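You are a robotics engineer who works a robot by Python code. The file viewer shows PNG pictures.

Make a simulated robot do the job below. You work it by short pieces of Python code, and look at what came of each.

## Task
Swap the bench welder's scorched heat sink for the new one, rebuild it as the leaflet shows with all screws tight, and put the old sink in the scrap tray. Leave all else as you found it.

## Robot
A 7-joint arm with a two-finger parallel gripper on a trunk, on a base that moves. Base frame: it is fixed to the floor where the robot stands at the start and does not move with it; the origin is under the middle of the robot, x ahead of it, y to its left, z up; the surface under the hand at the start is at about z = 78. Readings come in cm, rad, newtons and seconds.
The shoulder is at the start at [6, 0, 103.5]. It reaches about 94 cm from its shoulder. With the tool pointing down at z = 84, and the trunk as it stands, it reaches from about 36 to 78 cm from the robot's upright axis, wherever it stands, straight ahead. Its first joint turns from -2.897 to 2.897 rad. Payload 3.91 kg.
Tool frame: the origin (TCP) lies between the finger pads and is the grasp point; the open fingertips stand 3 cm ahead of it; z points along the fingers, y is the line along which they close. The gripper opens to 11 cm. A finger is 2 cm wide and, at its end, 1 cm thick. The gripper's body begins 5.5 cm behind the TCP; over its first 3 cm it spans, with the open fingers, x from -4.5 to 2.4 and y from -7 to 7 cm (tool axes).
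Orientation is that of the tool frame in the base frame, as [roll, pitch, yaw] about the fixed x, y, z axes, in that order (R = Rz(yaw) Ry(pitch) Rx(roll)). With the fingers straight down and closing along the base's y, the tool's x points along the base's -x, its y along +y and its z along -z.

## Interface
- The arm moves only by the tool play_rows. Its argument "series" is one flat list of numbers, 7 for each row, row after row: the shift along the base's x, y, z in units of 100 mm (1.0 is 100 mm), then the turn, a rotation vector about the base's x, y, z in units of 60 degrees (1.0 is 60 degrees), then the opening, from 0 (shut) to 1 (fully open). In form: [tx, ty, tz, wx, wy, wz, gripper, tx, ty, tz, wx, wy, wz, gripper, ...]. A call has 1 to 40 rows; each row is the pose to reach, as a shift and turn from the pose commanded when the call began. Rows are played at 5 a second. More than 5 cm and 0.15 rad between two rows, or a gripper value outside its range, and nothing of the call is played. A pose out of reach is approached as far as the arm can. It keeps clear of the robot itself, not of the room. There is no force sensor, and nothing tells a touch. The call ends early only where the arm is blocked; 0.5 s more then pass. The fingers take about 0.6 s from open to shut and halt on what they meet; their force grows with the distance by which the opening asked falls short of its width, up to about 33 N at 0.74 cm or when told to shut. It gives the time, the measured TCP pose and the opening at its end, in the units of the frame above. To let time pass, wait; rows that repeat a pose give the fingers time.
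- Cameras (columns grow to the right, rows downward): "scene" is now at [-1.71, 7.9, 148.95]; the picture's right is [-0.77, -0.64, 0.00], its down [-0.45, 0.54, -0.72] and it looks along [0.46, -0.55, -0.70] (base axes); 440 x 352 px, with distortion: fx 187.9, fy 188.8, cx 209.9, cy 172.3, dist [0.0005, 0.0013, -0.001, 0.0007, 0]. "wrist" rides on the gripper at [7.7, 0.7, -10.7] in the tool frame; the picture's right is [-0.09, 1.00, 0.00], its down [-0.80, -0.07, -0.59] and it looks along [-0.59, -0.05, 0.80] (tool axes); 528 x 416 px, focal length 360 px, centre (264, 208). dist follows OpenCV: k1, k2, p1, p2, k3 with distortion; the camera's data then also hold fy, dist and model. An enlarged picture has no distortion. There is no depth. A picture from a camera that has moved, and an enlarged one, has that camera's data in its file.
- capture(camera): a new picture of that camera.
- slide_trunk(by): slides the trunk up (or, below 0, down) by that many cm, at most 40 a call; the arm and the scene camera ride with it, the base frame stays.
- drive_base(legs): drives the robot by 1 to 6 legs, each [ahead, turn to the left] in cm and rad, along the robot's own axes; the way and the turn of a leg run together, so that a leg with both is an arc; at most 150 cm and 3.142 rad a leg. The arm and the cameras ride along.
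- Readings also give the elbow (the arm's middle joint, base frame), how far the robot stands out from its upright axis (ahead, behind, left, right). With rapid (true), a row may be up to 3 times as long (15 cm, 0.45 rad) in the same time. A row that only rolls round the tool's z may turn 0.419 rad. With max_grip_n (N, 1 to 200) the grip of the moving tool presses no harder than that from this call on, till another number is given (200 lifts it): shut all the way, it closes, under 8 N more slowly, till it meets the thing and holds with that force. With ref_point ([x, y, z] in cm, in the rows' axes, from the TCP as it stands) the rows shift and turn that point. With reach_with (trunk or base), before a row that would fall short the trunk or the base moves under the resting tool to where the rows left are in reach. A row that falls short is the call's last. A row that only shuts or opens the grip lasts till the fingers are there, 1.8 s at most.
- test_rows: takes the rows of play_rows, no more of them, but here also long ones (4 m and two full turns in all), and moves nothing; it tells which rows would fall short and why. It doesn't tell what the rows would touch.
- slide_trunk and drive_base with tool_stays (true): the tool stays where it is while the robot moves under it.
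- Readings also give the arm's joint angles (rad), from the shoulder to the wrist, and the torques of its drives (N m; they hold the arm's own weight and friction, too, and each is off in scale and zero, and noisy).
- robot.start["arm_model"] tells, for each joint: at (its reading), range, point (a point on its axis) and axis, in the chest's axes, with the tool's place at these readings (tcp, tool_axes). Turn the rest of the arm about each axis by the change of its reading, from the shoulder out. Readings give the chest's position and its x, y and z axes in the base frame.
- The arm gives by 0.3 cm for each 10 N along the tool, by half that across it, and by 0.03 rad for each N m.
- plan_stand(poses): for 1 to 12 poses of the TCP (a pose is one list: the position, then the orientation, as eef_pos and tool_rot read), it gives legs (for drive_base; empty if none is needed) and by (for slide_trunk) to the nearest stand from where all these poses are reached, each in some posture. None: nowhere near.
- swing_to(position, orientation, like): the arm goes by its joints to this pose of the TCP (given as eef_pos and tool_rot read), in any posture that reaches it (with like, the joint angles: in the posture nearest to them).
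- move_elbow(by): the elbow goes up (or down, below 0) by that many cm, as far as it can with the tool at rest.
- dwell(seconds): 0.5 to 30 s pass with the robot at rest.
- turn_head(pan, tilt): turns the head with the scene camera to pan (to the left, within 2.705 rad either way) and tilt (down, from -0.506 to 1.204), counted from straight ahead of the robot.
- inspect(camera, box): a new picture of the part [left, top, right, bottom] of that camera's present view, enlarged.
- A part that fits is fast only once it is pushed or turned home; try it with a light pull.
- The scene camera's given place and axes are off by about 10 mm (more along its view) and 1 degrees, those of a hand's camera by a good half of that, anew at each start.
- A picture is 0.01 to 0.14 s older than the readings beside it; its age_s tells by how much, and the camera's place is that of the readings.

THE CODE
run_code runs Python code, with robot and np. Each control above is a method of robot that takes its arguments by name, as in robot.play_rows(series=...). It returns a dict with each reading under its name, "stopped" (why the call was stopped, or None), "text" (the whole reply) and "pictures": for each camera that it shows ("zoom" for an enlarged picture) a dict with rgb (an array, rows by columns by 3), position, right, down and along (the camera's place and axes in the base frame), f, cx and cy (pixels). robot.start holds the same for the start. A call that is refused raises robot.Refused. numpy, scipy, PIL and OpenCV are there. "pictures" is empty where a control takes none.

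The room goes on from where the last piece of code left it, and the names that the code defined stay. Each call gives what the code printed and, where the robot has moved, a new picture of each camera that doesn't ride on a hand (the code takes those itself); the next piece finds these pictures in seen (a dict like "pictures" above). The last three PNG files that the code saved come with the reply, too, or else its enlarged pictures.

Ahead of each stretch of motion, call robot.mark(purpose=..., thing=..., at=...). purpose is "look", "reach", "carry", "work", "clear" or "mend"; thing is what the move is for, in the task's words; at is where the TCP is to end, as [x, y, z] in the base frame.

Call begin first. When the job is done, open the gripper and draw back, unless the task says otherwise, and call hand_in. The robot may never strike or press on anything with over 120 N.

Request:
begin()

```text
The code runs in /workdir/runs/start0.
clock: 0.0
eef_pos: [32.53, 15.92, 118.37]
tool_rot: [3.14, 0.0, 3.141]
gripper_width: 11.0
joint angles: [-0.456, -0.211, 0.07, 1.962, 0.014, 1.391, 0.52]
joint torques: [0.11, -5.29, 0.04, -8.23, -0.04, 0.08, -0.03]
elbow: [2.05, -1.63, 141.66]
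trunk travel left (down, up): [-48.0, 13.0]
robot x, y, heading: [-0.08, 0.22, -0.005]
stands out: [37.8, 25.0, 25.8, 25.8]
chest position: [-0.12, -0.15, 103.6]
chest axes: [[1.0, 0.0, 0.0], [0.0, 1.0, -0.0001], [0.0, 0.0001, 1.0]]
head pan, tilt: [-0.874, 0.773]
at 0 s; pictures: scene
```

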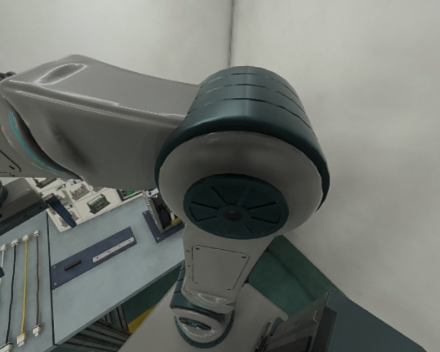

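```python
import json
from PIL import Image
s=robot.start
for k,v in s.items():
    if k not in('pictures',): print(k, v)
r=robot.capture(camera="wrist")
print(r['text'])
p=r['pictures']['wrist']
print({k:v for k,v in p.items() if k!='rgb'})
Image.fromarray(p['rgb']).resize((1056,832),Image.LANCZOS).save('w0.png')
```

```text
stopped None
text clock: 0.0
eef_pos: [32.53, 15.92, 118.37]
tool_rot: [3.14, 0.0, 3.141]
gripper_width: 11.0
joint angles: [-0.456, -0.211, 0.07, 1.962, 0.014, 1.391, 0.52]
joint torques: [0.11, -5.29, 0.04, -8.23, -0.04, 0.08, -0.03]
elbow: [2.05, -1.63, 141.66]
trunk travel left (down, up): [-48.0, 13.0]
robot x, y, heading: [-0.08, 0.22, -0.005]
stands out: [37.8, 25.0, 25.8, 25.8]
chest position: [-0.12, -0.15, 103.6]
chest axes: [[1.0, 0.0, 0.0], [0.0, 1.0, -0.0001], [0.0, 0.0001, 1.0]]
head pan, tilt: [-0.874, 0.773]
clock 0.0
eef_pos [32.53, 15.92, 118.37]
tool_rot [3.14, 0.0, 3.141]
gripper_width 11.0
joint angles [-0.456, -0.211, 0.07, 1.962, 0.014, 1.391, 0.52]
joint torques [0.11, -5.29, 0.04, -8.23, -0.04, 0.08, -0.03]
elbow [2.05, -1.63, 141.66]
trunk travel left (down, up) [-48.0, 13.0]
robot x, y, heading [-0.08, 0.22, -0.005]
stands out [37.8, 25.0, 25.8, 25.8]
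chest position [-0.12, -0.15, 103.6]
chest axes [[1.0, 0.0, 0.0], [0.0, 1.0, -0.0001], [0.0, 0.0001, 1.0]]
head pan, tilt [-0.874, 0.773]
arm_model {'at': [-0.45483, -0.21084, 0.06912, 1.96088, 0.01484, 1.39103, 0.51958], 'range': [[-2.86234, 2.86234], [-1.46608, 2.05949], [-2.56563, 2.56563], [0.03491, 2.56563], [-2.86234, 2.86234], [-2.00713, 2.00713], [-3.00197, 3.00197]], 'point': [[6.0, -0.01, -15.99], [6.0, -0.01, 0.01], [3.86, -1.06, 11.15], [2.05, -1.65, 37.95], [12.18, 4.2, 39.67], [32.5, 15.83, 35.41], [32.5, 15.83, 28.41]], 'axis': [[0.0, 0.0001, -1.0], [-0.4393, 0.8983, 0.0001], [-0.188, -0.092, 0.9779], [-0.4988, 0.8666, -0.0143], [0.854, 0.4886, -0.1788], [-0.4966, 0.868, 0.0002], [-0.0001, 0.0002, -1.0]], 'slides': [False, False, False, False, False, False, False], 'tcp': [32.5, 15.84, 14.91], 'tool_axes': [[-1.0, -0.0001, 0.0001], [-0.0001, 1.0, 0.0002], [-0.0001, 0.0002, -1.0]]}
taken
{'position': array([ 24.7 ,  16.57, 129.05]), 'right': array([ 0.0871,  0.9962, -0.0011]), 'down': array([ 0.8015, -0.0695,  0.5939]), 'along': array([ 0.5916, -0.0526, -0.8045]), 'f': 359.8, 'cx': 264.0, 'cy': 208.0, 'age_s': 0.033}
at 0 s; pictures: w0.png
```

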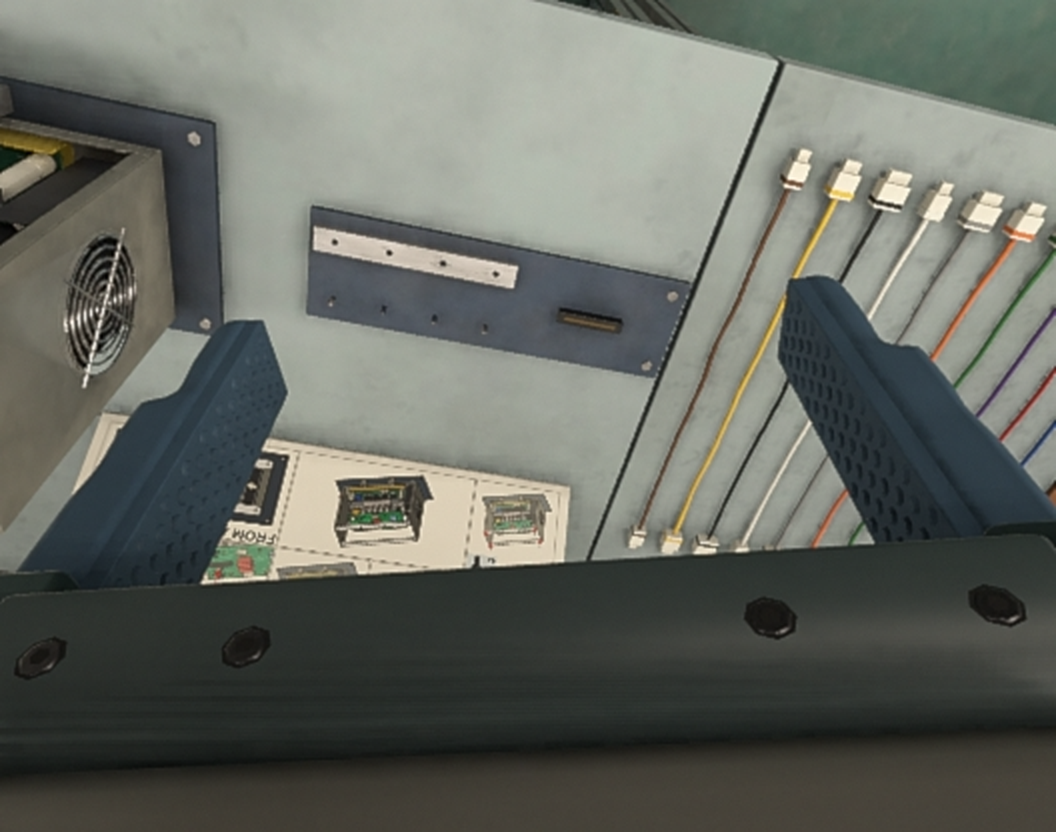

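```python
robot.mark(purpose="look", thing="bench with the welder", at=[32.5,15.9,118.4])
r=robot.turn_head(pan=0.0, tilt=0.85)
print(r['text'])
```

```text
clock: 1.6
eef_pos: [32.53, 15.92, 118.37]
tool_rot: [3.14, 0.0, 3.141]
gripper_width: 11.0
joint angles: [-0.456, -0.211, 0.07, 1.962, 0.014, 1.391, 0.52]
joint torques: [0.26, -5.41, 0.04, -8.37, 0.0, 0.04, -0.02]
elbow: [2.05, -1.63, 141.66]
trunk travel left (down, up): [-48.0, 13.0]
robot x, y, heading: [-0.08, 0.22, -0.005]
stands out: [37.8, 25.0, 25.8, 25.8]
chest position: [-0.12, -0.15, 103.6]
chest axes: [[1.0, 0.0, 0.0], [0.0, 1.0, -0.0001], [0.0, 0.0001, 1.0]]
head pan, tilt: [0.0, 0.852]
at 2 s; pictures: scene
```

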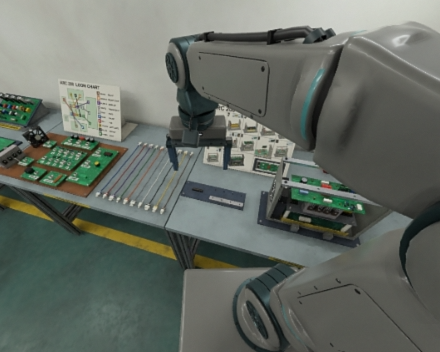

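```python
def camd(p): return {k:(np.round(v,4).tolist() if isinstance(v,np.ndarray) else v) for k,v in p.items() if k!='rgb'}
print(camd(seen['scene']))
def zoom(cam, box, name, scale=None):
    r=robot.inspect(camera=cam, box=list(box))
    p=r['pictures']['zoom']
    im=Image.fromarray(p['rgb'])
    if scale: im=im.resize((int(im.width*scale),int(im.height*scale)),Image.LANCZOS)
    im.save(name)
    return p
p=zoom('scene',[170,80,400,264],'z1.png',2); print(p['rgb'].shape, camd(p))
p=zoom('scene',[195,95,305,183],'z2.png',2)
p=zoom('scene',[250,150,380,254],'z3.png',2)
```

```text
{'position': [1.16, 15.01, 148.25], 'right': [0.0002, -1.0, 0.0001], 'down': [-0.7522, -0.0002, -0.6589], 'along': [0.6589, 0.0001, -0.7522], 'f': 187.9, 'cx': 209.9, 'cy': 172.3, 'fy': 188.8, 'dist': [0.0005, 0.0013, -0.001, 0.0007, 0.0], 'model': 'radial', 'age_s': 0.054}
(351, 440, 3) {'position': [1.16, 15.01, 148.25], 'right': [0.0002, -1.0, 0.0001], 'down': [-0.7522, -0.0002, -0.6589], 'along': [0.6589, 0.0001, -0.7522], 'f': 360.0, 'cx': 76.8, 'cy': 175.6, 'age_s': 0.054}
at 2 s; pictures: z1.png, z2.png, z3.png
```

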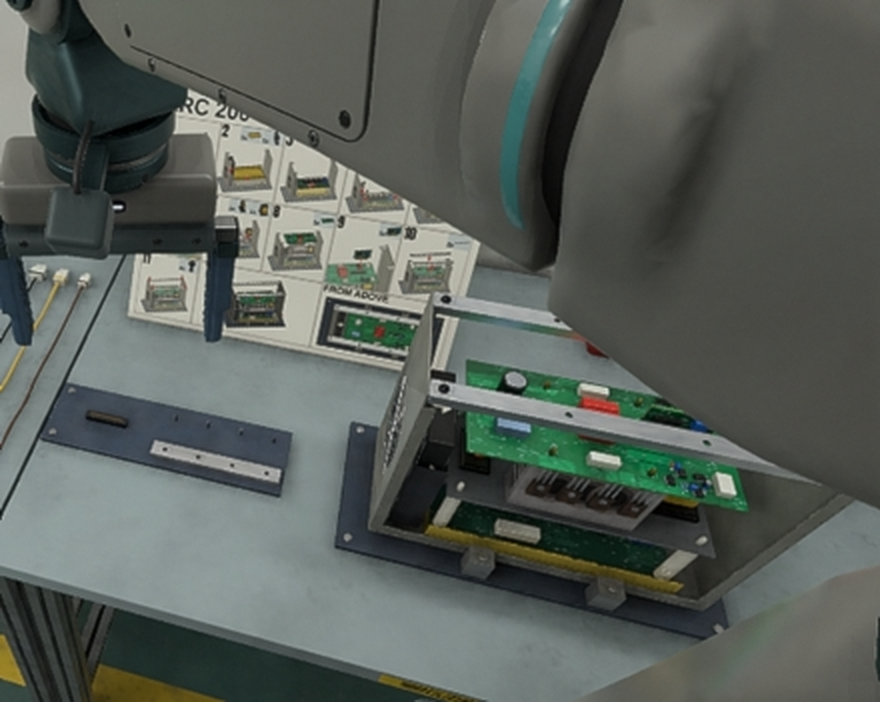

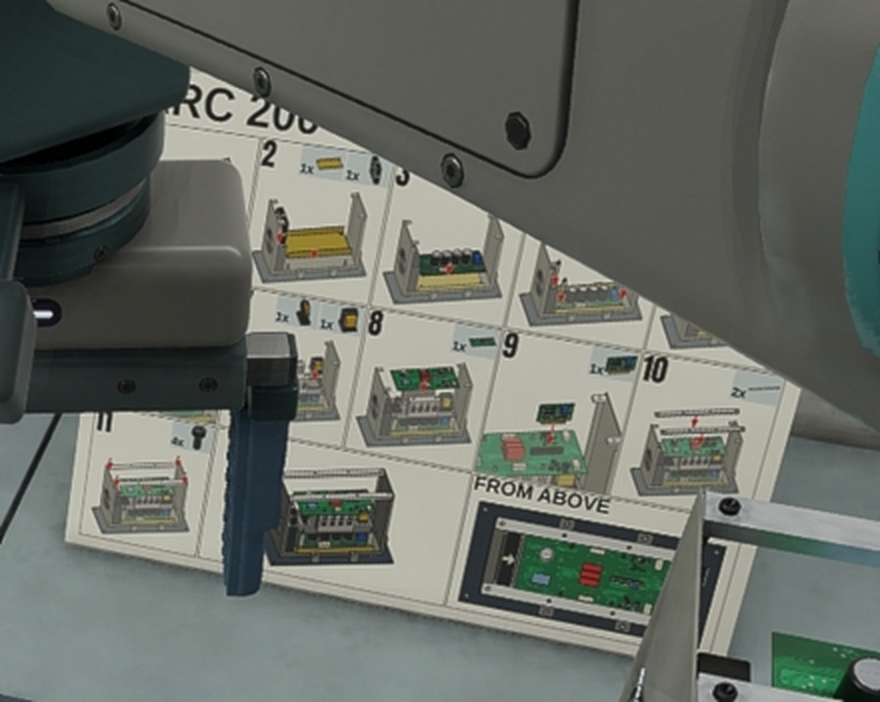

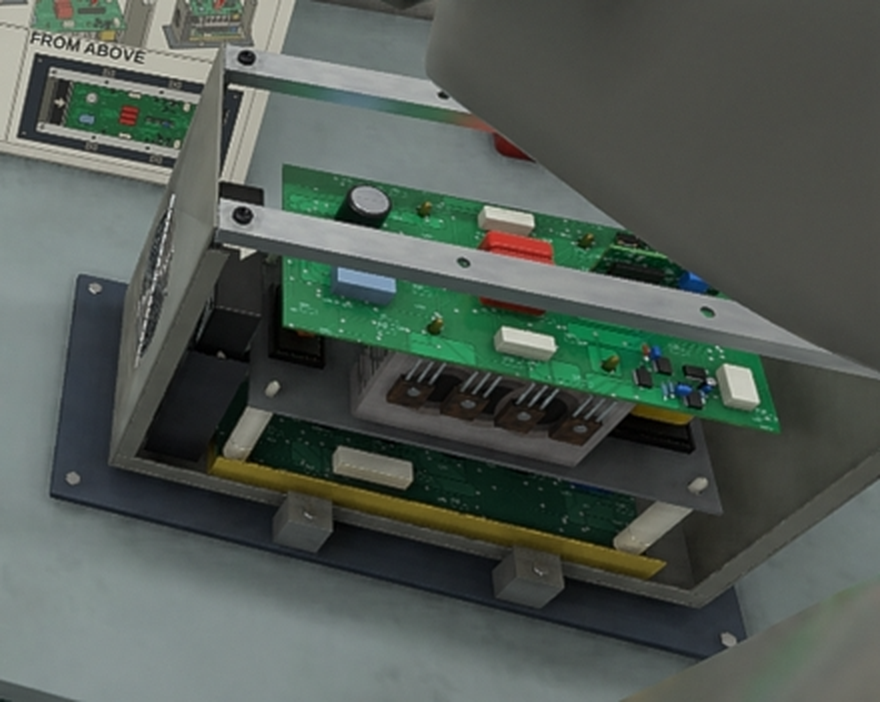

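```python
import cv2
from scipy.spatial.transform import Rotation as Rot
def ray(p,u,v):
    fy=p.get('fy',p['f'])
    x=(u-p['cx'])/p['f']; y=(v-p['cy'])/fy
    d=np.array(p['right'])*x+np.array(p['down'])*y+np.array(p['along'])
    return np.array(p['position'],float), d/np.linalg.norm(d)
def onz(p,u,v,z):
    o,d=ray(p,u,v); t=(z-o[2])/d[2]; return o+t*d
def proj(p,X):
    X=np.array(X,float)-np.array(p['position']); fy=p.get('fy',p['f'])
    z=X@np.array(p['along'])
    return np.array([p['cx']+p['f']*(X@np.array(p['right']))/z, p['cy']+fy*(X@np.array(p['down']))/z]).T
def tri(obs):
    A=np.zeros((3,3));b=np.zeros(3)
    for p,u,v in obs:
        o,d=ray(p,u,v); M=np.eye(3)-np.outer(d,d); A+=M; b+=M@o
    X=np.linalg.solve(A,b)
    res=[np.linalg.norm(np.cross(X-ray(p,u,v)[0],ray(p,u,v)[1])) for p,u,v in obs]
    return X,res
w0=robot.capture(camera='wrist')['pictures']['wrist']
z1=robot.inspect(camera='scene',box=[170,80,400,264])['pictures']['zoom']
for n,a,b in [('holder bolt near-left',(52,431),(672,297)),('holder bolt far-left',(72,393),(647,366)),('holder corner near right',(281,495),(313,206)),('holder far right',(292,433),(307,314)),('jig bolt near',(347,538),(194,138)),('jig bolt far',(359,431),(205,324))]:
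    print(n, tri([(z1,a[0]/2,a[1]/2),(w0,b[0]/2,b[1]/2)]))
for n,a in [('edge1',(0,570)),('edge2',(560,700)),('jig bolt r',(718,629)),('leaf bl',(128,315)),('leaf br',(400,367))]:
    print(n,onz(z1,a[0]/2,a[1]/2,78))
```

```text
holder bolt near-left (array([56.97942057, 27.99610082, 68.04894004]), [np.float64(0.725102993054056), np.float64(0.7251029930540552)])
holder bolt far-left (array([68.80325363, 26.71280997, 61.29209136]), [np.float64(0.7677245498954859), np.float64(0.7677245498954892)])
holder corner near right (array([40.83606597,  0.75637737, 80.20629866]), [np.float64(0.7309620381189832), np.float64(0.730962038118973)])
holder far right (array([47.65887708, -0.9803463 , 82.39211682]), [np.float64(0.9021901039937111), np.float64(0.9021901039937119)])
jig bolt near (array([35.33401362, -5.14640404, 81.4239564 ]), [np.float64(0.8221307882028155), np.float64(0.8221307882028106)])
jig bolt far (array([47.06499995, -7.94004863, 83.74124023]), [np.float64(0.8913751371952878), np.float64(0.8913751371952686)])
edge1 [32.89552174 30.74769064 78.        ]
edge2 [ 20.47836823 -22.00145819  78.        ]
jig bolt r [ 26.90709254 -39.70927651  78.        ]
leaf bl [69.22518147 18.49434773 78.        ]
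leaf br [ 60.03225883 -16.34091512  78.        ]
at 2 s; pictures: 009_zoom.png
```

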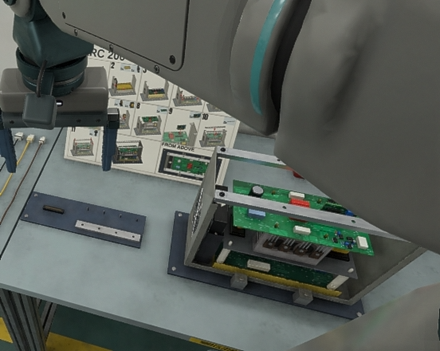

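```python
from scipy.spatial.transform import Slerp
R0=np.diag([-1.,1.,-1.])
def Rz(a): return Rot.from_euler('z',a).as_matrix()
def Rd(psi): return Rz(psi)@R0
ST={'p':np.array(robot.start['eef_pos'],float),'R':Rot.from_euler('xyz',robot.start['tool_rot']).as_matrix(),'g':1.0,'last':robot.start}
def meas(r=None):
    r=r or ST['last']
    return np.array(r['eef_pos'],float),Rot.from_euler('xyz',r['tool_rot']).as_matrix()
def rows_of(poses):
    out=[]
    for p,R,g in poses:
        out+=list((np.array(p)-ST['p'])/10)+list(Rot.from_matrix(R@ST['R'].T).as_rotvec()/(np.pi/3))+[float(np.clip(g,0,1))]
    return [float(x) for x in out]
def brief(r):
    print('t',r['clock'],'pos',r['eef_pos'],'rot',r['tool_rot'],'w',r['gripper_width'],'stopped',r['stopped'])
    print('   q',r['joint angles'],'tau',r['joint torques'],'elbow',r['elbow'])
def play(poses,quiet=False,**kw):
    r=None
    for i in range(0,len(poses),40):
        ch=poses[i:i+40]
        r=robot.play_rows(series=rows_of(ch),**kw)
        ST['last']=r
        if r['stopped']:
            ST['p'],ST['R']=meas(r); ST['g']=ch[-1][2]
            print('STOPPED',r['text']); return r
        ST['p'],ST['R'],ST['g']=np.array(ch[-1][0],float),ch[-1][1],ch[-1][2]
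    if not quiet: brief(r)
    return r
def path(wps,v=4.0,w=0.13,blend=3.0,ease=True,start=None):
    """wps: (p,R,g[,v]) ; None keeps the previous value. Rounded corners, eased ends."""
    s0=start or (ST['p'],ST['R'],ST['g'])
    P=[np.array(s0[0],float)];Rs=[s0[1]];G=[s0[2]];V=[]
    for wp in wps:
        P.append(P[-1] if wp[0] is None else np.array(wp[0],float)); Rs.append(Rs[-1] if wp[1] is None else wp[1]); G.append(G[-1] if wp[2] is None else wp[2]); V.append(wp[3] if len(wp)>3 else v)
    n=len(wps); L=[np.linalg.norm(P[i+1]-P[i]) for i in range(n)]
    A=[Rot.from_matrix(Rs[i+1]@Rs[i].T).magnitude() for i in range(n)]
    def pos(s):
        i=min(int(s),n-1); f=s-i; p=P[i]+f*(P[i+1]-P[i])
        for k in (i,i+1):
            if 0<k<n and blend>0 and L[k-1]>1e-6 and L[k]>1e-6:
                b=min(blend,0.45*L[k-1],0.45*L[k])
                d=(s-k)*(L[k] if s>=k else L[k-1])
                if abs(d)<b:
                    t=(d+b)/(2*b); a=P[k]-(P[k]-P[k-1])/L[k-1]*b; c=P[k]+(P[k+1]-P[k])/L[k]*b
                    p=(1-t)**2*a+2*t*(1-t)*P[k]+t*t*c
        return p
    def rot(s):
        i=min(int(s),n-1); f=s-i
        return Rot.from_rotvec(f*Rot.from_matrix(Rs[i+1]@Rs[i].T).as_rotvec()).as_matrix()@Rs[i]
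    def grip(s):
        i=min(int(s),n-1); return G[i]+(s-i)*(G[i+1]-G[i])
    T=np.concatenate([[0],np.cumsum([max(L[i]/V[i],A[i]/w,0.3) for i in range(n)])]); tot=T[-1]
    e=min(1.5,tot/2) if ease else 0
    N=max(1,int(np.ceil(tot+e))); D=tot+e
    out=[]
    for k in range(1,N+1):
        t=k/N*D
        if e>0:
            x=t*t/(2*e) if t<e else (tot-(D-t)**2/(2*e) if t>D-e else t-e/2)
        else: x=t
        s=float(np.interp(x,T,np.arange(n+1)))
        out.append((pos(s),rot(s),grip(s)))
    return out
def go(wps,quiet=False,v=4.0,w=0.13,blend=3.0,**kw): return play(path(wps,v=v,w=w,blend=blend),quiet=quiet,**kw)
PIC={}
def cap(name,cam='wrist',scale=2,save=True):
    p=robot.capture(camera=cam)['pictures'][cam]; PIC[name]=p
    if save:
        im=Image.fromarray(p['rgb']); im.resize((int(im.width*scale),int(im.height*scale)),Image.LANCZOS).save(name+'.png')
    return p
def zoom(cam,box,name,scale=2,save=True):
    p=robot.inspect(camera=cam,box=[float(b) for b in box])['pictures']['zoom']; PIC[name]=p
    if save:
        im=Image.fromarray(p['rgb']); im.resize((int(im.width*scale),int(im.height*scale)),Image.LANCZOS).save(name+'.png')
    return p
PIC['w0']=w0;PIC['z1']=z1
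TH=-0.232
robot.mark(purpose="look",thing="bench welder and the parts beside it",at=[27,-24,118.4])
r=go([([34,-4,118.4],Rd(TH/2),1),([27,-24,118.4],Rd(TH),1)],blend=9)
cap('w1')
```

```text
t 4.4 pos [27.01, -24.07, 118.55] rot [-3.139, 0.001, 2.909] w 11.0 stopped None
   q [-0.115, -0.281, -0.768, 1.936, -0.197, 1.412, -0.368] tau [0.39, -1.82, 2.24, -7.93, -0.13, -0.05, 0.0] elbow [-1.39, -3.5, 140.7]
at 4 s; pictures: scene, w1.png
```

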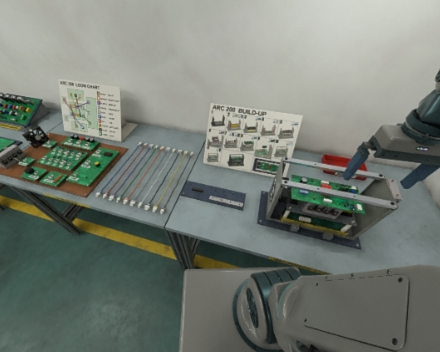

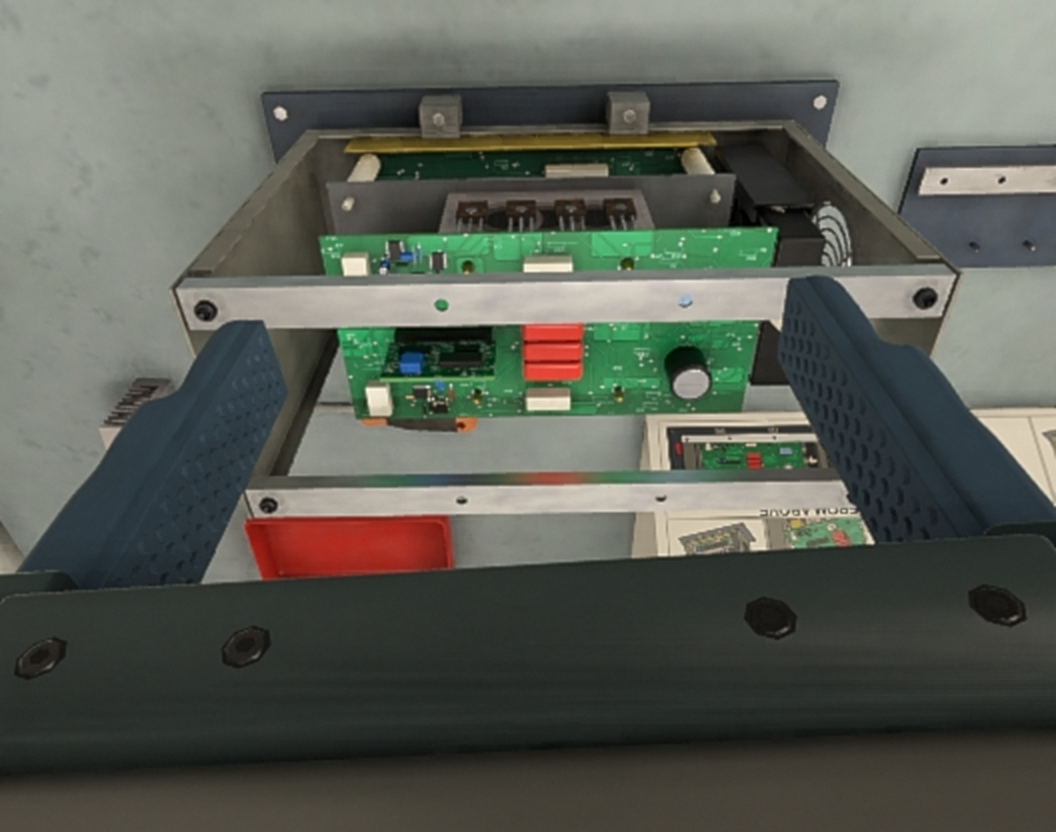

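```python
PIC['s1']=seen['scene']
def mosaic(cam,box,nx,ny,name,ov=0):
    l,t,r_,b=box; w=(r_-l)/nx; h=(b-t)/ny; rows=[]
    for j in range(ny):
        row=[]
        for i in range(nx):
            p=robot.inspect(camera=cam,box=[l+i*w,t+j*h,l+(i+1)*w,t+(j+1)*h])['pictures']['zoom']
            row.append(p['rgb']); 
            if i==0 and j==0: p0=p
        hh=min(a.shape[0] for a in row)
        rows.append(np.hstack([a[:hh] for a in row]))
    ww=min(a.shape[1] for a in rows)
    im=np.vstack([a[:,:ww] for a in rows]); q=dict(p0); q['rgb']=im; PIC[name]=q
    Image.fromarray(im).save(name+'.png'); return q
q=mosaic('scene',[198,98,308,186],3,3,'leaf')
print(q['rgb'].shape,camd(q))
q=mosaic('scene',[250,130,430,274],3,3,'weld')
```

```text
(1053, 1320, 3) {'position': [1.12, 15.01, 148.28], 'right': [0.0003, -1.0, 0.0001], 'down': [-0.752, -0.0003, -0.6591], 'along': [0.6591, 0.0002, -0.752], 'f': 2257.2, 'cx': 142.6, 'cy': 887.6, 'age_s': 0.04}
at 4 s; pictures: leaf.png, weld.png
```

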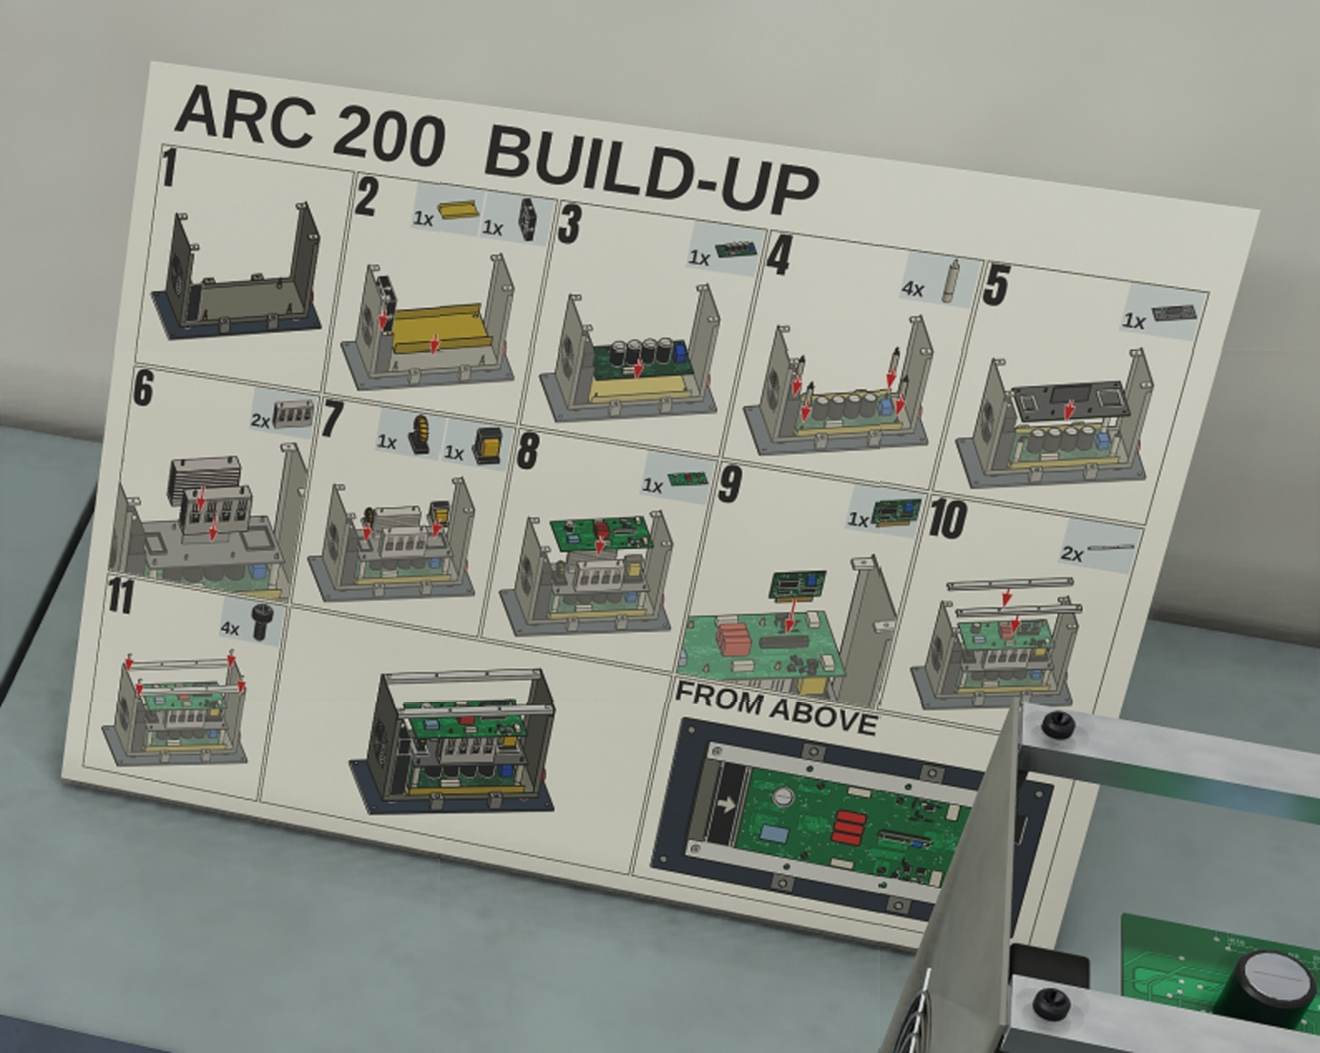

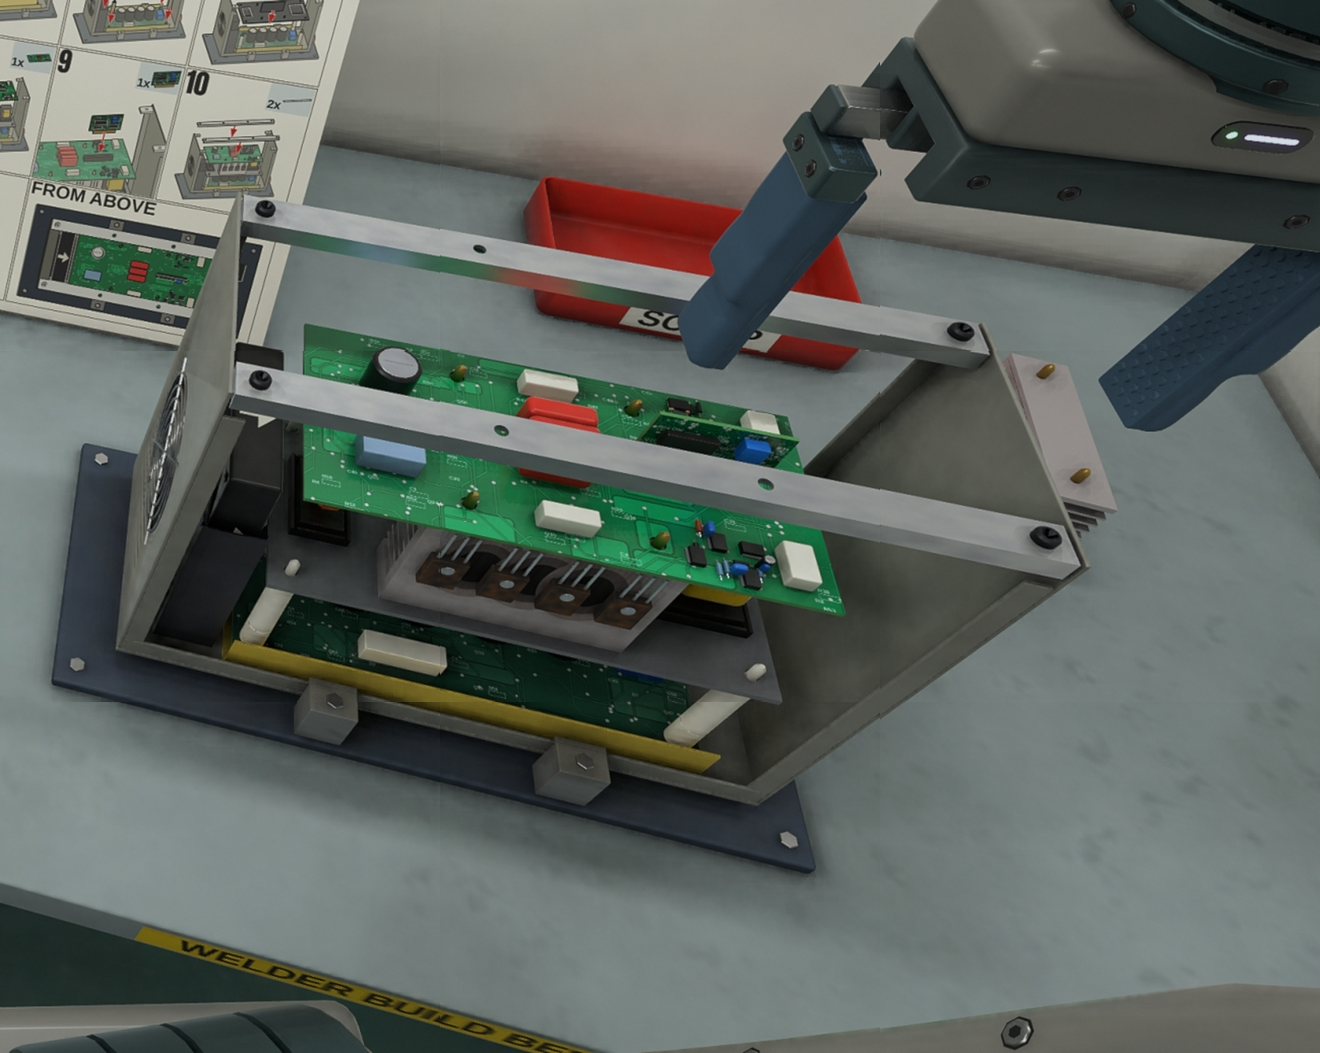

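```python
q=mosaic('wrist',[70,30,280,196],2,2,'wa')
q=mosaic('wrist',[280,30,490,196],2,2,'wb')
q=mosaic('wrist',[40,140,260,313],2,2,'wc')
```

```text
at 4 s; pictures: wa.png, wb.png, wc.png
```

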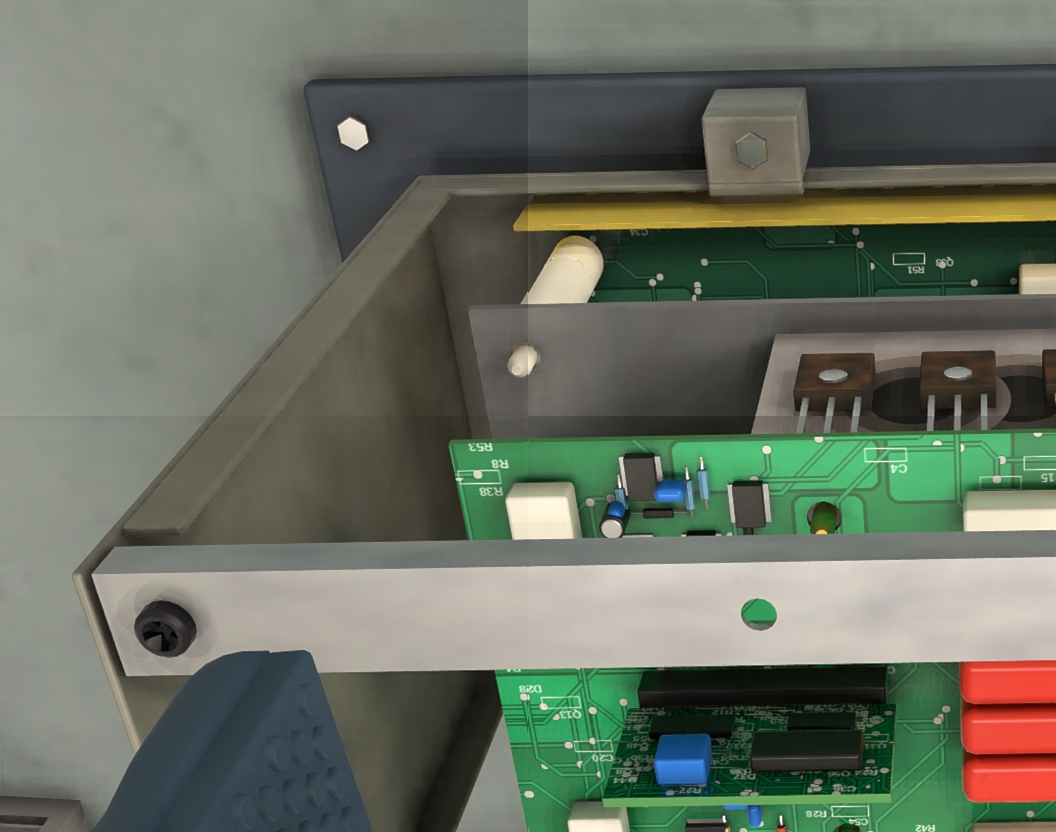

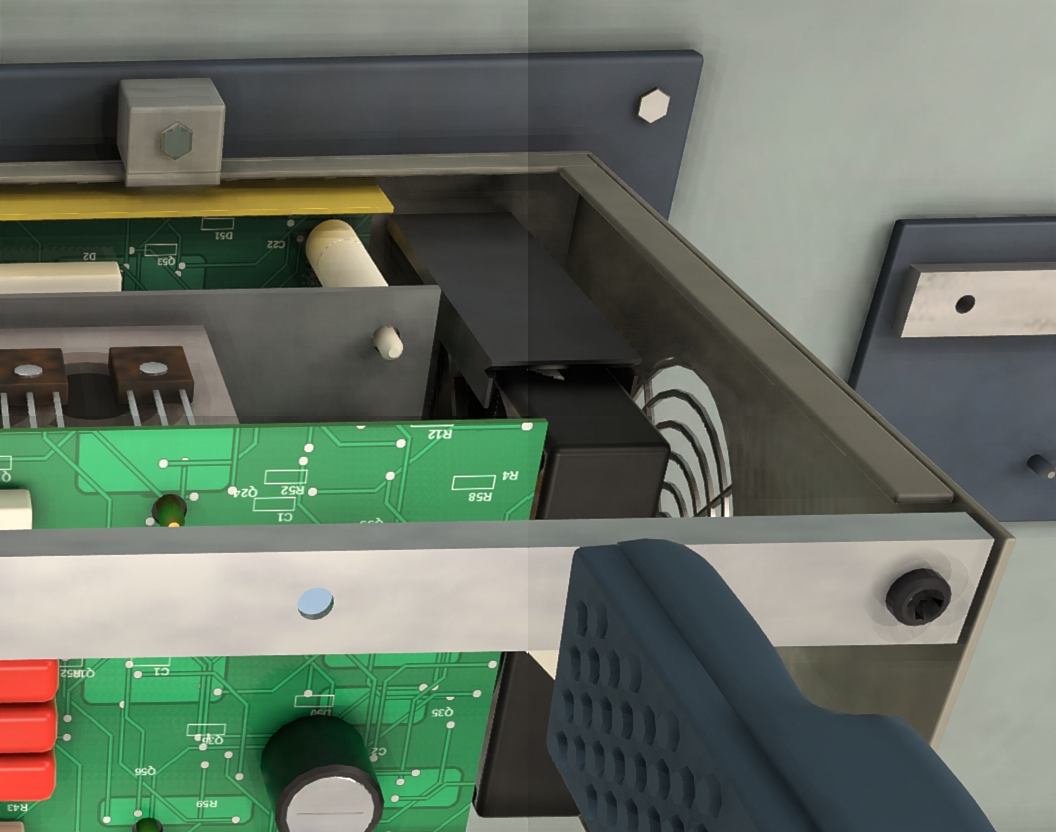

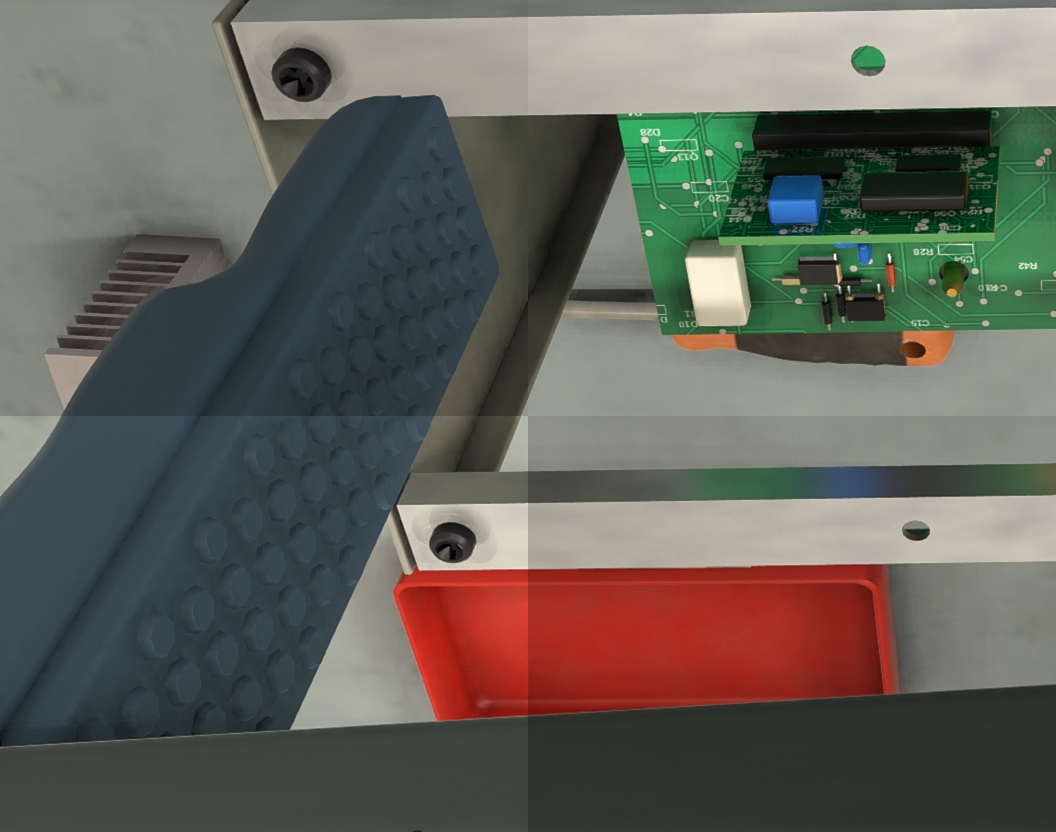

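```python
W=PIC['weld'];w1=PIC['w1'];wa=PIC['wa'];wb=PIC['wb'];wc=PIC['wc']
def B(X,th=None):
    th=TH if th is None else th
    return Rz(-th)@np.array(X)
pts={
'scrNL':[(W,260,377),(wb,925,602)],
'scrNR':[(W,1047,533),(wa,161,634)],
'scrFR':[(W,962,328),(wc,451,547)],
'boltNL':[(W,78,664),(wb,654,106)],
'boltNR':[(W,789,839),(wa,352,134)],
'brdNL':[(W,304,500),(wb,547,422)],
'brdNR':[(W,845,611),(wa,449,442)],
'brdFR':[(W,787,415),(wc,663,334)],
'holeN1':[(W,501,430),(wb,315,603)],
'holeN2':[(W,766,484),(wa,758,614)],
'postNL':[(W,293,564),(wb,393,349)],
'postNR':[(W,760,668),(wa,519,366)],
'deckNR':[(W,780,701),(wa,469,307)],
'deckNL':[(W,266,586),(wb,440,287)],
'clampL':[(W,335,700),(wb,177,142)],
'clampR':[(W,585,761),(wa,750,151)],
'cardTR':[(W,797,439),(wc,719,241)],
'cardTL':[(W,662,413),(wc,994,236)],
'sinkBR':[(W,625,651),(wa,776,335)],
'sinkBL':[(W,378,597),(wb,204,326)],
'trayNR':[(W,862,305),(wc,398,590)],
}
np.set_printoptions(precision=2,suppress=True,linewidth=150)
for k,o in pts.items():
    X,res=tri(o); print(k,X,'bench',B(X),np.round(res,2))
print(camd(w1))
```

```text
scrNL [ 39.13  -9.46 100.47] bench [ 40.25  -0.21 100.47] [0.09 0.09]
scrNR [ 30.65 -40.19  99.86] bench [ 39.07 -32.07  99.86] [0.86 0.86]
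scrFR [ 45.11 -47.33  95.99] bench [ 54.78 -35.69  95.99] [0.45 0.45]
boltNL [37.68 -6.16 75.85] bench [38.08  2.66 75.85] [0.01 0.01]
boltNR [ 27.03 -41.68  76.24] bench [ 35.89 -34.34  76.24] [0.76 0.76]
brdNL [ 37.78 -13.64  92.5 ] bench [39.9  -4.59 92.5 ] [0.03 0.03]
brdNR [ 31.17 -36.65  92.49] bench [ 38.76 -28.5   92.49] [0.78 0.78]
brdFR [ 44.33 -41.96  89.82] bench [ 52.79 -30.64  89.82] [0.49 0.49]
holeN1 [ 36.53 -19.55  99.64] bench [ 40.05 -10.62  99.64] [0.16 0.16]
holeN2 [ 33.83 -30.26  99.02] bench [ 39.88 -21.67  99.02] [0.46 0.46]
postNL [ 38.23 -15.49  85.62] bench [40.77 -6.28 85.62] [0.15 0.15]
postNR [ 31.89 -36.99  85.71] bench [ 39.54 -28.67  85.71] [0.68 0.68]
deckNR [ 30.36 -37.59  85.2 ] bench [ 38.19 -29.6   85.2 ] [0.75 0.75]
deckNL [ 37.33 -14.05  84.95] bench [39.56 -5.09 84.95] [0.14 0.14]
clampL [ 34.   -18.97  78.39] bench [ 37.45 -10.65  78.39] [0.3 0.3]
clampR [ 30.35 -31.09  78.52] bench [ 36.68 -23.28  78.52] [0.55 0.55]
cardTR [ 39.08 -36.74  94.94] bench [ 46.48 -26.77  94.94] [0.5 0.5]
cardTL [ 40.26 -30.31  95.75] bench [ 46.15 -20.24  95.75] [0.26 0.26]
sinkBR [ 33.12 -30.87  85.36] bench [ 39.33 -22.43  85.36] [0.49 0.49]
sinkBL [ 36.6  -19.69  84.9 ] bench [ 40.14 -10.75  84.9 ] [0.26 0.26]
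trayNR [ 65.9  -69.35  72.49] bench [ 80.08 -52.34  72.49] [1.66 1.66]
{'position': [19.57, -21.48, 129.09], 'right': [0.316, 0.9488, -0.0021], 'down': [0.7621, -0.2525, 0.5962], 'along': [0.5652, -0.19, -0.8028], 'f': 359.8, 'cx': 264.0, 'cy': 208.0, 'age_s': 0.036}
at 4 s; pictures: none, as the robot has not moved
```

```python
for n,a,z in [('handle butt',(955,345),78.5),('handle front',(673,340),78.5),('shaft',(600,311),78.3),('newsink top corner',(46,353),83.5),('newsink bottom',(137,236),77),('trayNL',(885,585),80.5),('trayNR',(398,590),80.5)]:
    X=onz(wc,*a,z); print(n,X,B(X))
for n,a,z in [('newsink pin far',(1046,370),84),('newsink pin near',(1081,474),84),('tray FL',(540,180),80),('tray NL',(527,222),80),('tray NR',(862,305),80),('tray bottom NR',(838,369),76.5),('wall foot',(330,148),76.5),('wall foot r',(1190,290),76.5),('right edge',(1265,375),76.5),('right edge2',(1319,462),76.5),('front edge',(0,884),76.5),('front edge2',(560,1030),76.5)]:
    X=onz(W,*a,z); print(n,X,B(X))
p=zoom('scene',[170,170,260,242],'hold',2.5)
p=zoom('scene',[340,150,440,230],'right',2.5)
p=zoom('scene',[204,130,236,156],'leaf6',2.5)
```

```text
handle butt [ 54.59 -37.91  78.5 ] [ 61.84 -24.35  78.5 ]
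handle front [ 51.11 -47.66  78.5 ] [ 60.7  -34.63  78.5 ]
shaft [ 49.21 -49.7   78.3 ] [ 59.31 -37.05  78.3 ]
newsink top corner [ 41.92 -65.16  83.5 ] [ 55.77 -53.77  83.5 ]
newsink bottom [ 41.67 -64.76  77.  ] [ 55.45 -53.45  77.  ]
trayNL [ 63.45 -44.11  80.5 ] [ 71.9  -28.34  80.5 ]
trayNR [ 57.66 -62.51  80.5 ] [ 70.49 -47.58  80.5 ]
newsink pin far [ 52.61 -64.87  84.  ] [ 66.12 -51.04  84.  ]
newsink pin near [ 45.15 -62.06  84.  ] [ 58.21 -50.02  84.  ]
tray FL [ 73.23 -44.73  80.  ] [ 81.55 -26.69  80.  ]
tray NL [ 69.   -42.14  80.  ] [ 76.84 -25.14  80.  ]
tray NR [ 61.3  -61.21  80.  ] [ 73.73 -45.48  80.  ]
tray bottom NR [ 58.7  -60.39  76.5 ] [ 71.01 -45.27  76.5 ]
wall foot [ 80.49 -33.03  76.5 ] [ 85.93 -13.64  76.5 ]
wall foot r [ 65.79 -88.86  76.5 ] [ 84.46 -71.35  76.5 ]
right edge [ 58.2  -88.46  76.5 ] [ 76.98 -72.71  76.5 ]
right edge2 [ 51.21 -86.65  76.5 ] [ 69.76 -72.56  76.5 ]
front edge [25.27  0.12 76.5 ] [24.57  5.93 76.5 ]
front edge2 [ 18.54 -25.5   76.5 ] [ 23.9  -20.55  76.5 ]
at 4 s; pictures: hold.png, right.png, leaf6.png
```

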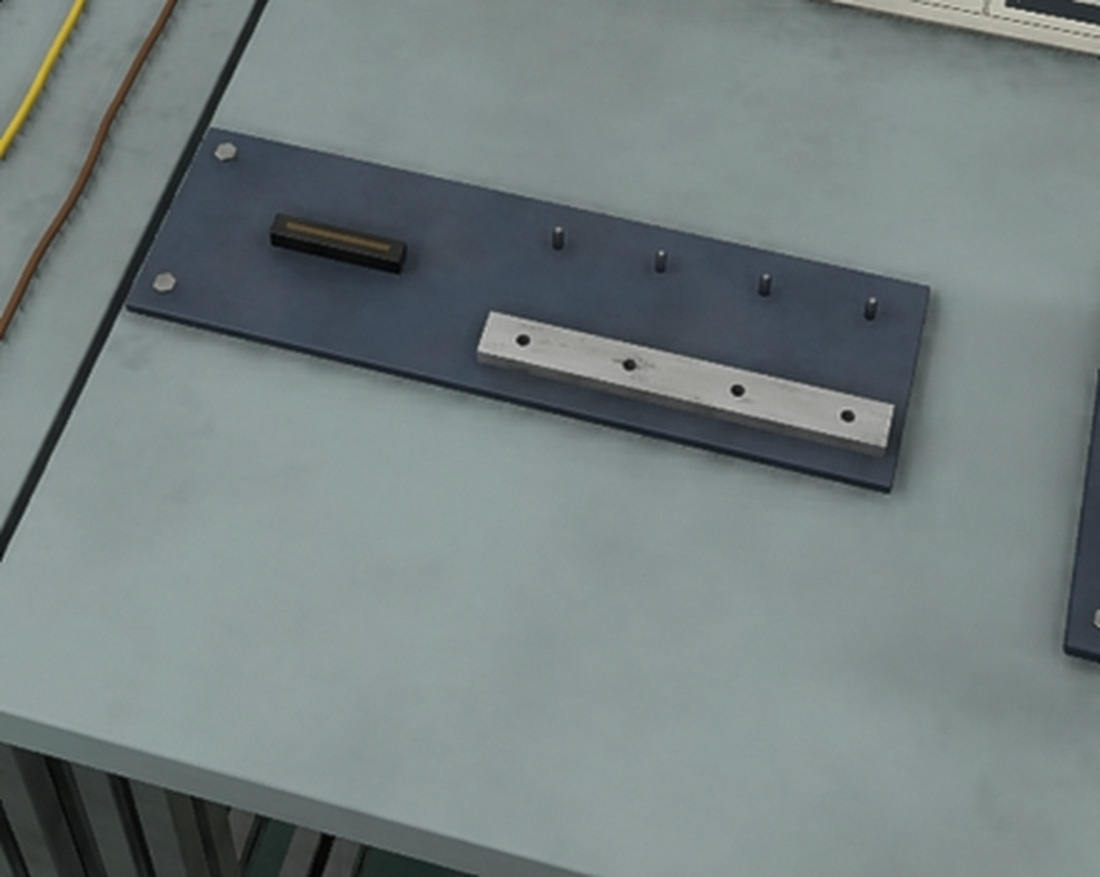

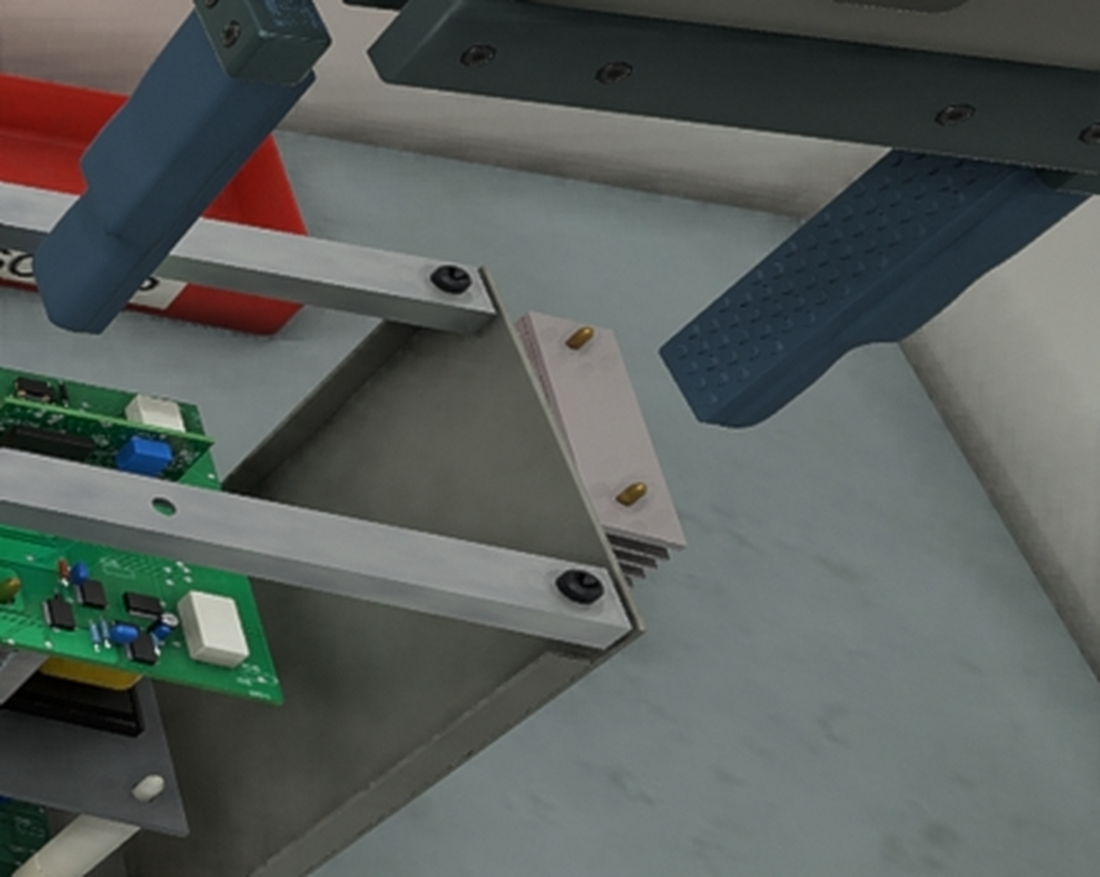

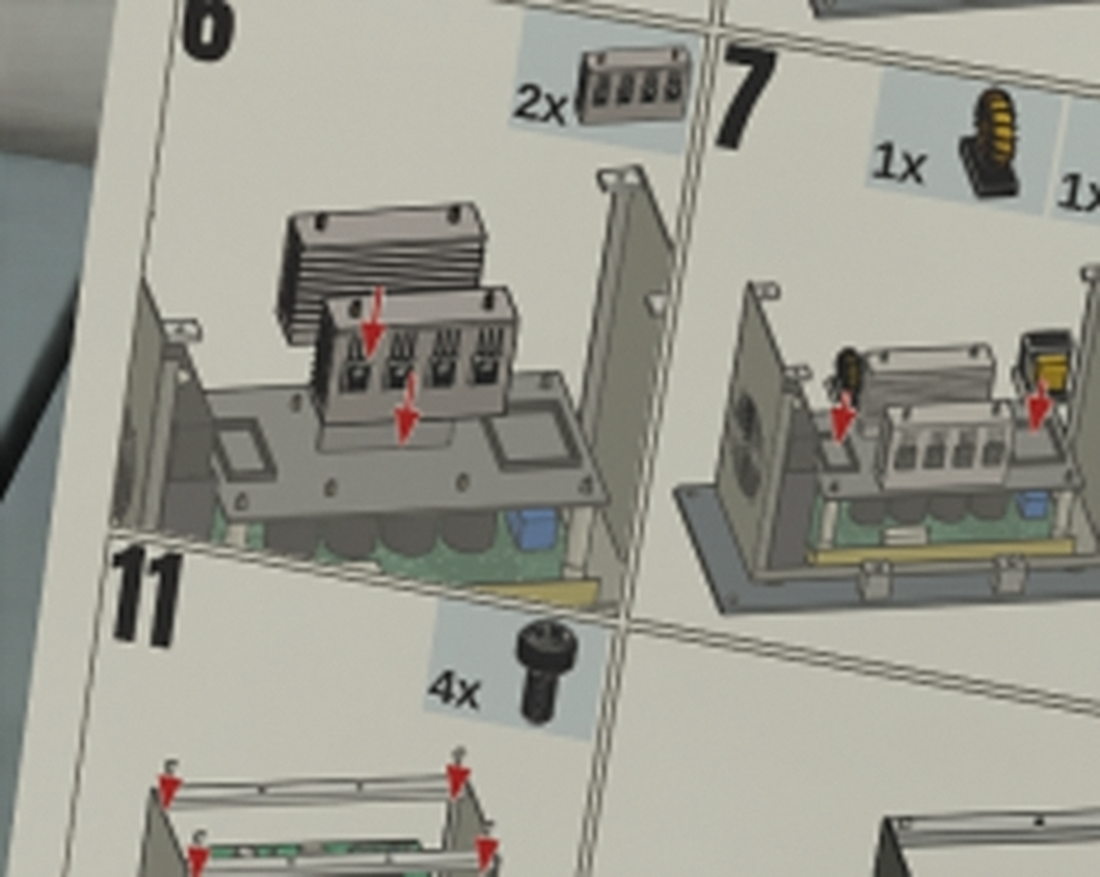

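```python
def Wd(b): return Rz(TH)@np.array(b,float)   # bench -> base
def full(name,cam='wrist',n=2,save=True):
    box=[0,0,528,312] if cam=='wrist' else [0,0,440,352]
    if cam=='wrist':
        rows=[]
        tw,th_=528/n,416/n
        for j in range(int(np.ceil(310/th_))):
            row=[]
            for i in range(n):
                p=robot.inspect(camera=cam,box=[i*tw,j*th_,(i+1)*tw,(j+1)*th_])['pictures']['zoom']
                if i==0 and j==0: p0=p
                row.append(p['rgb'])
            rows.append(np.hstack(row))
        q=dict(p0); q['rgb']=np.vstack(rows)[:int(310*n)]
    q['tcp']=meas(); q['cam']=cam; PIC[name]=q
    if save: Image.fromarray(q['rgb']).save(name+'.png')
    return q
q=full('f1',n=3,save=False); print(q['rgb'].shape,camd(q))
robot.mark(purpose="reach",thing="screwdriver",at=Wd([60,-28,80]).tolist())
r=go([(Wd([44,-10,118]),Rd(TH-0.8),0.8)])
q=full('f2',n=3)
```

```text
(930, 1584, 3) {'position': [19.57, -21.48, 129.09], 'right': [0.316, 0.9488, -0.0021], 'down': [0.7621, -0.2525, 0.5962], 'along': [0.5652, -0.19, -0.8028], 'f': 1079.1, 'cx': 791.8, 'cy': 623.9, 'age_s': 0.036, 'tcp': (array([ 27.01, -24.07, 118.55]), array([[-0.97,  0.23,  0.  ],
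       [ 0.23,  0.97, -0.  ],
       [-0.  , -0.  , -1.  ]])), 'cam': 'wrist'}
t 6.9 pos [40.62, -19.8, 118.1] rot [-3.138, 0.001, 2.106] w 8.81 stopped None
   q [-0.103, 0.031, -0.639, 1.735, 0.014, 1.382, 0.496] tau [0.33, -8.91, 0.1, -7.92, -0.13, -0.02, -0.07] elbow [10.42, -1.85, 141.3]
at 7 s; pictures: scene, f2.png
```

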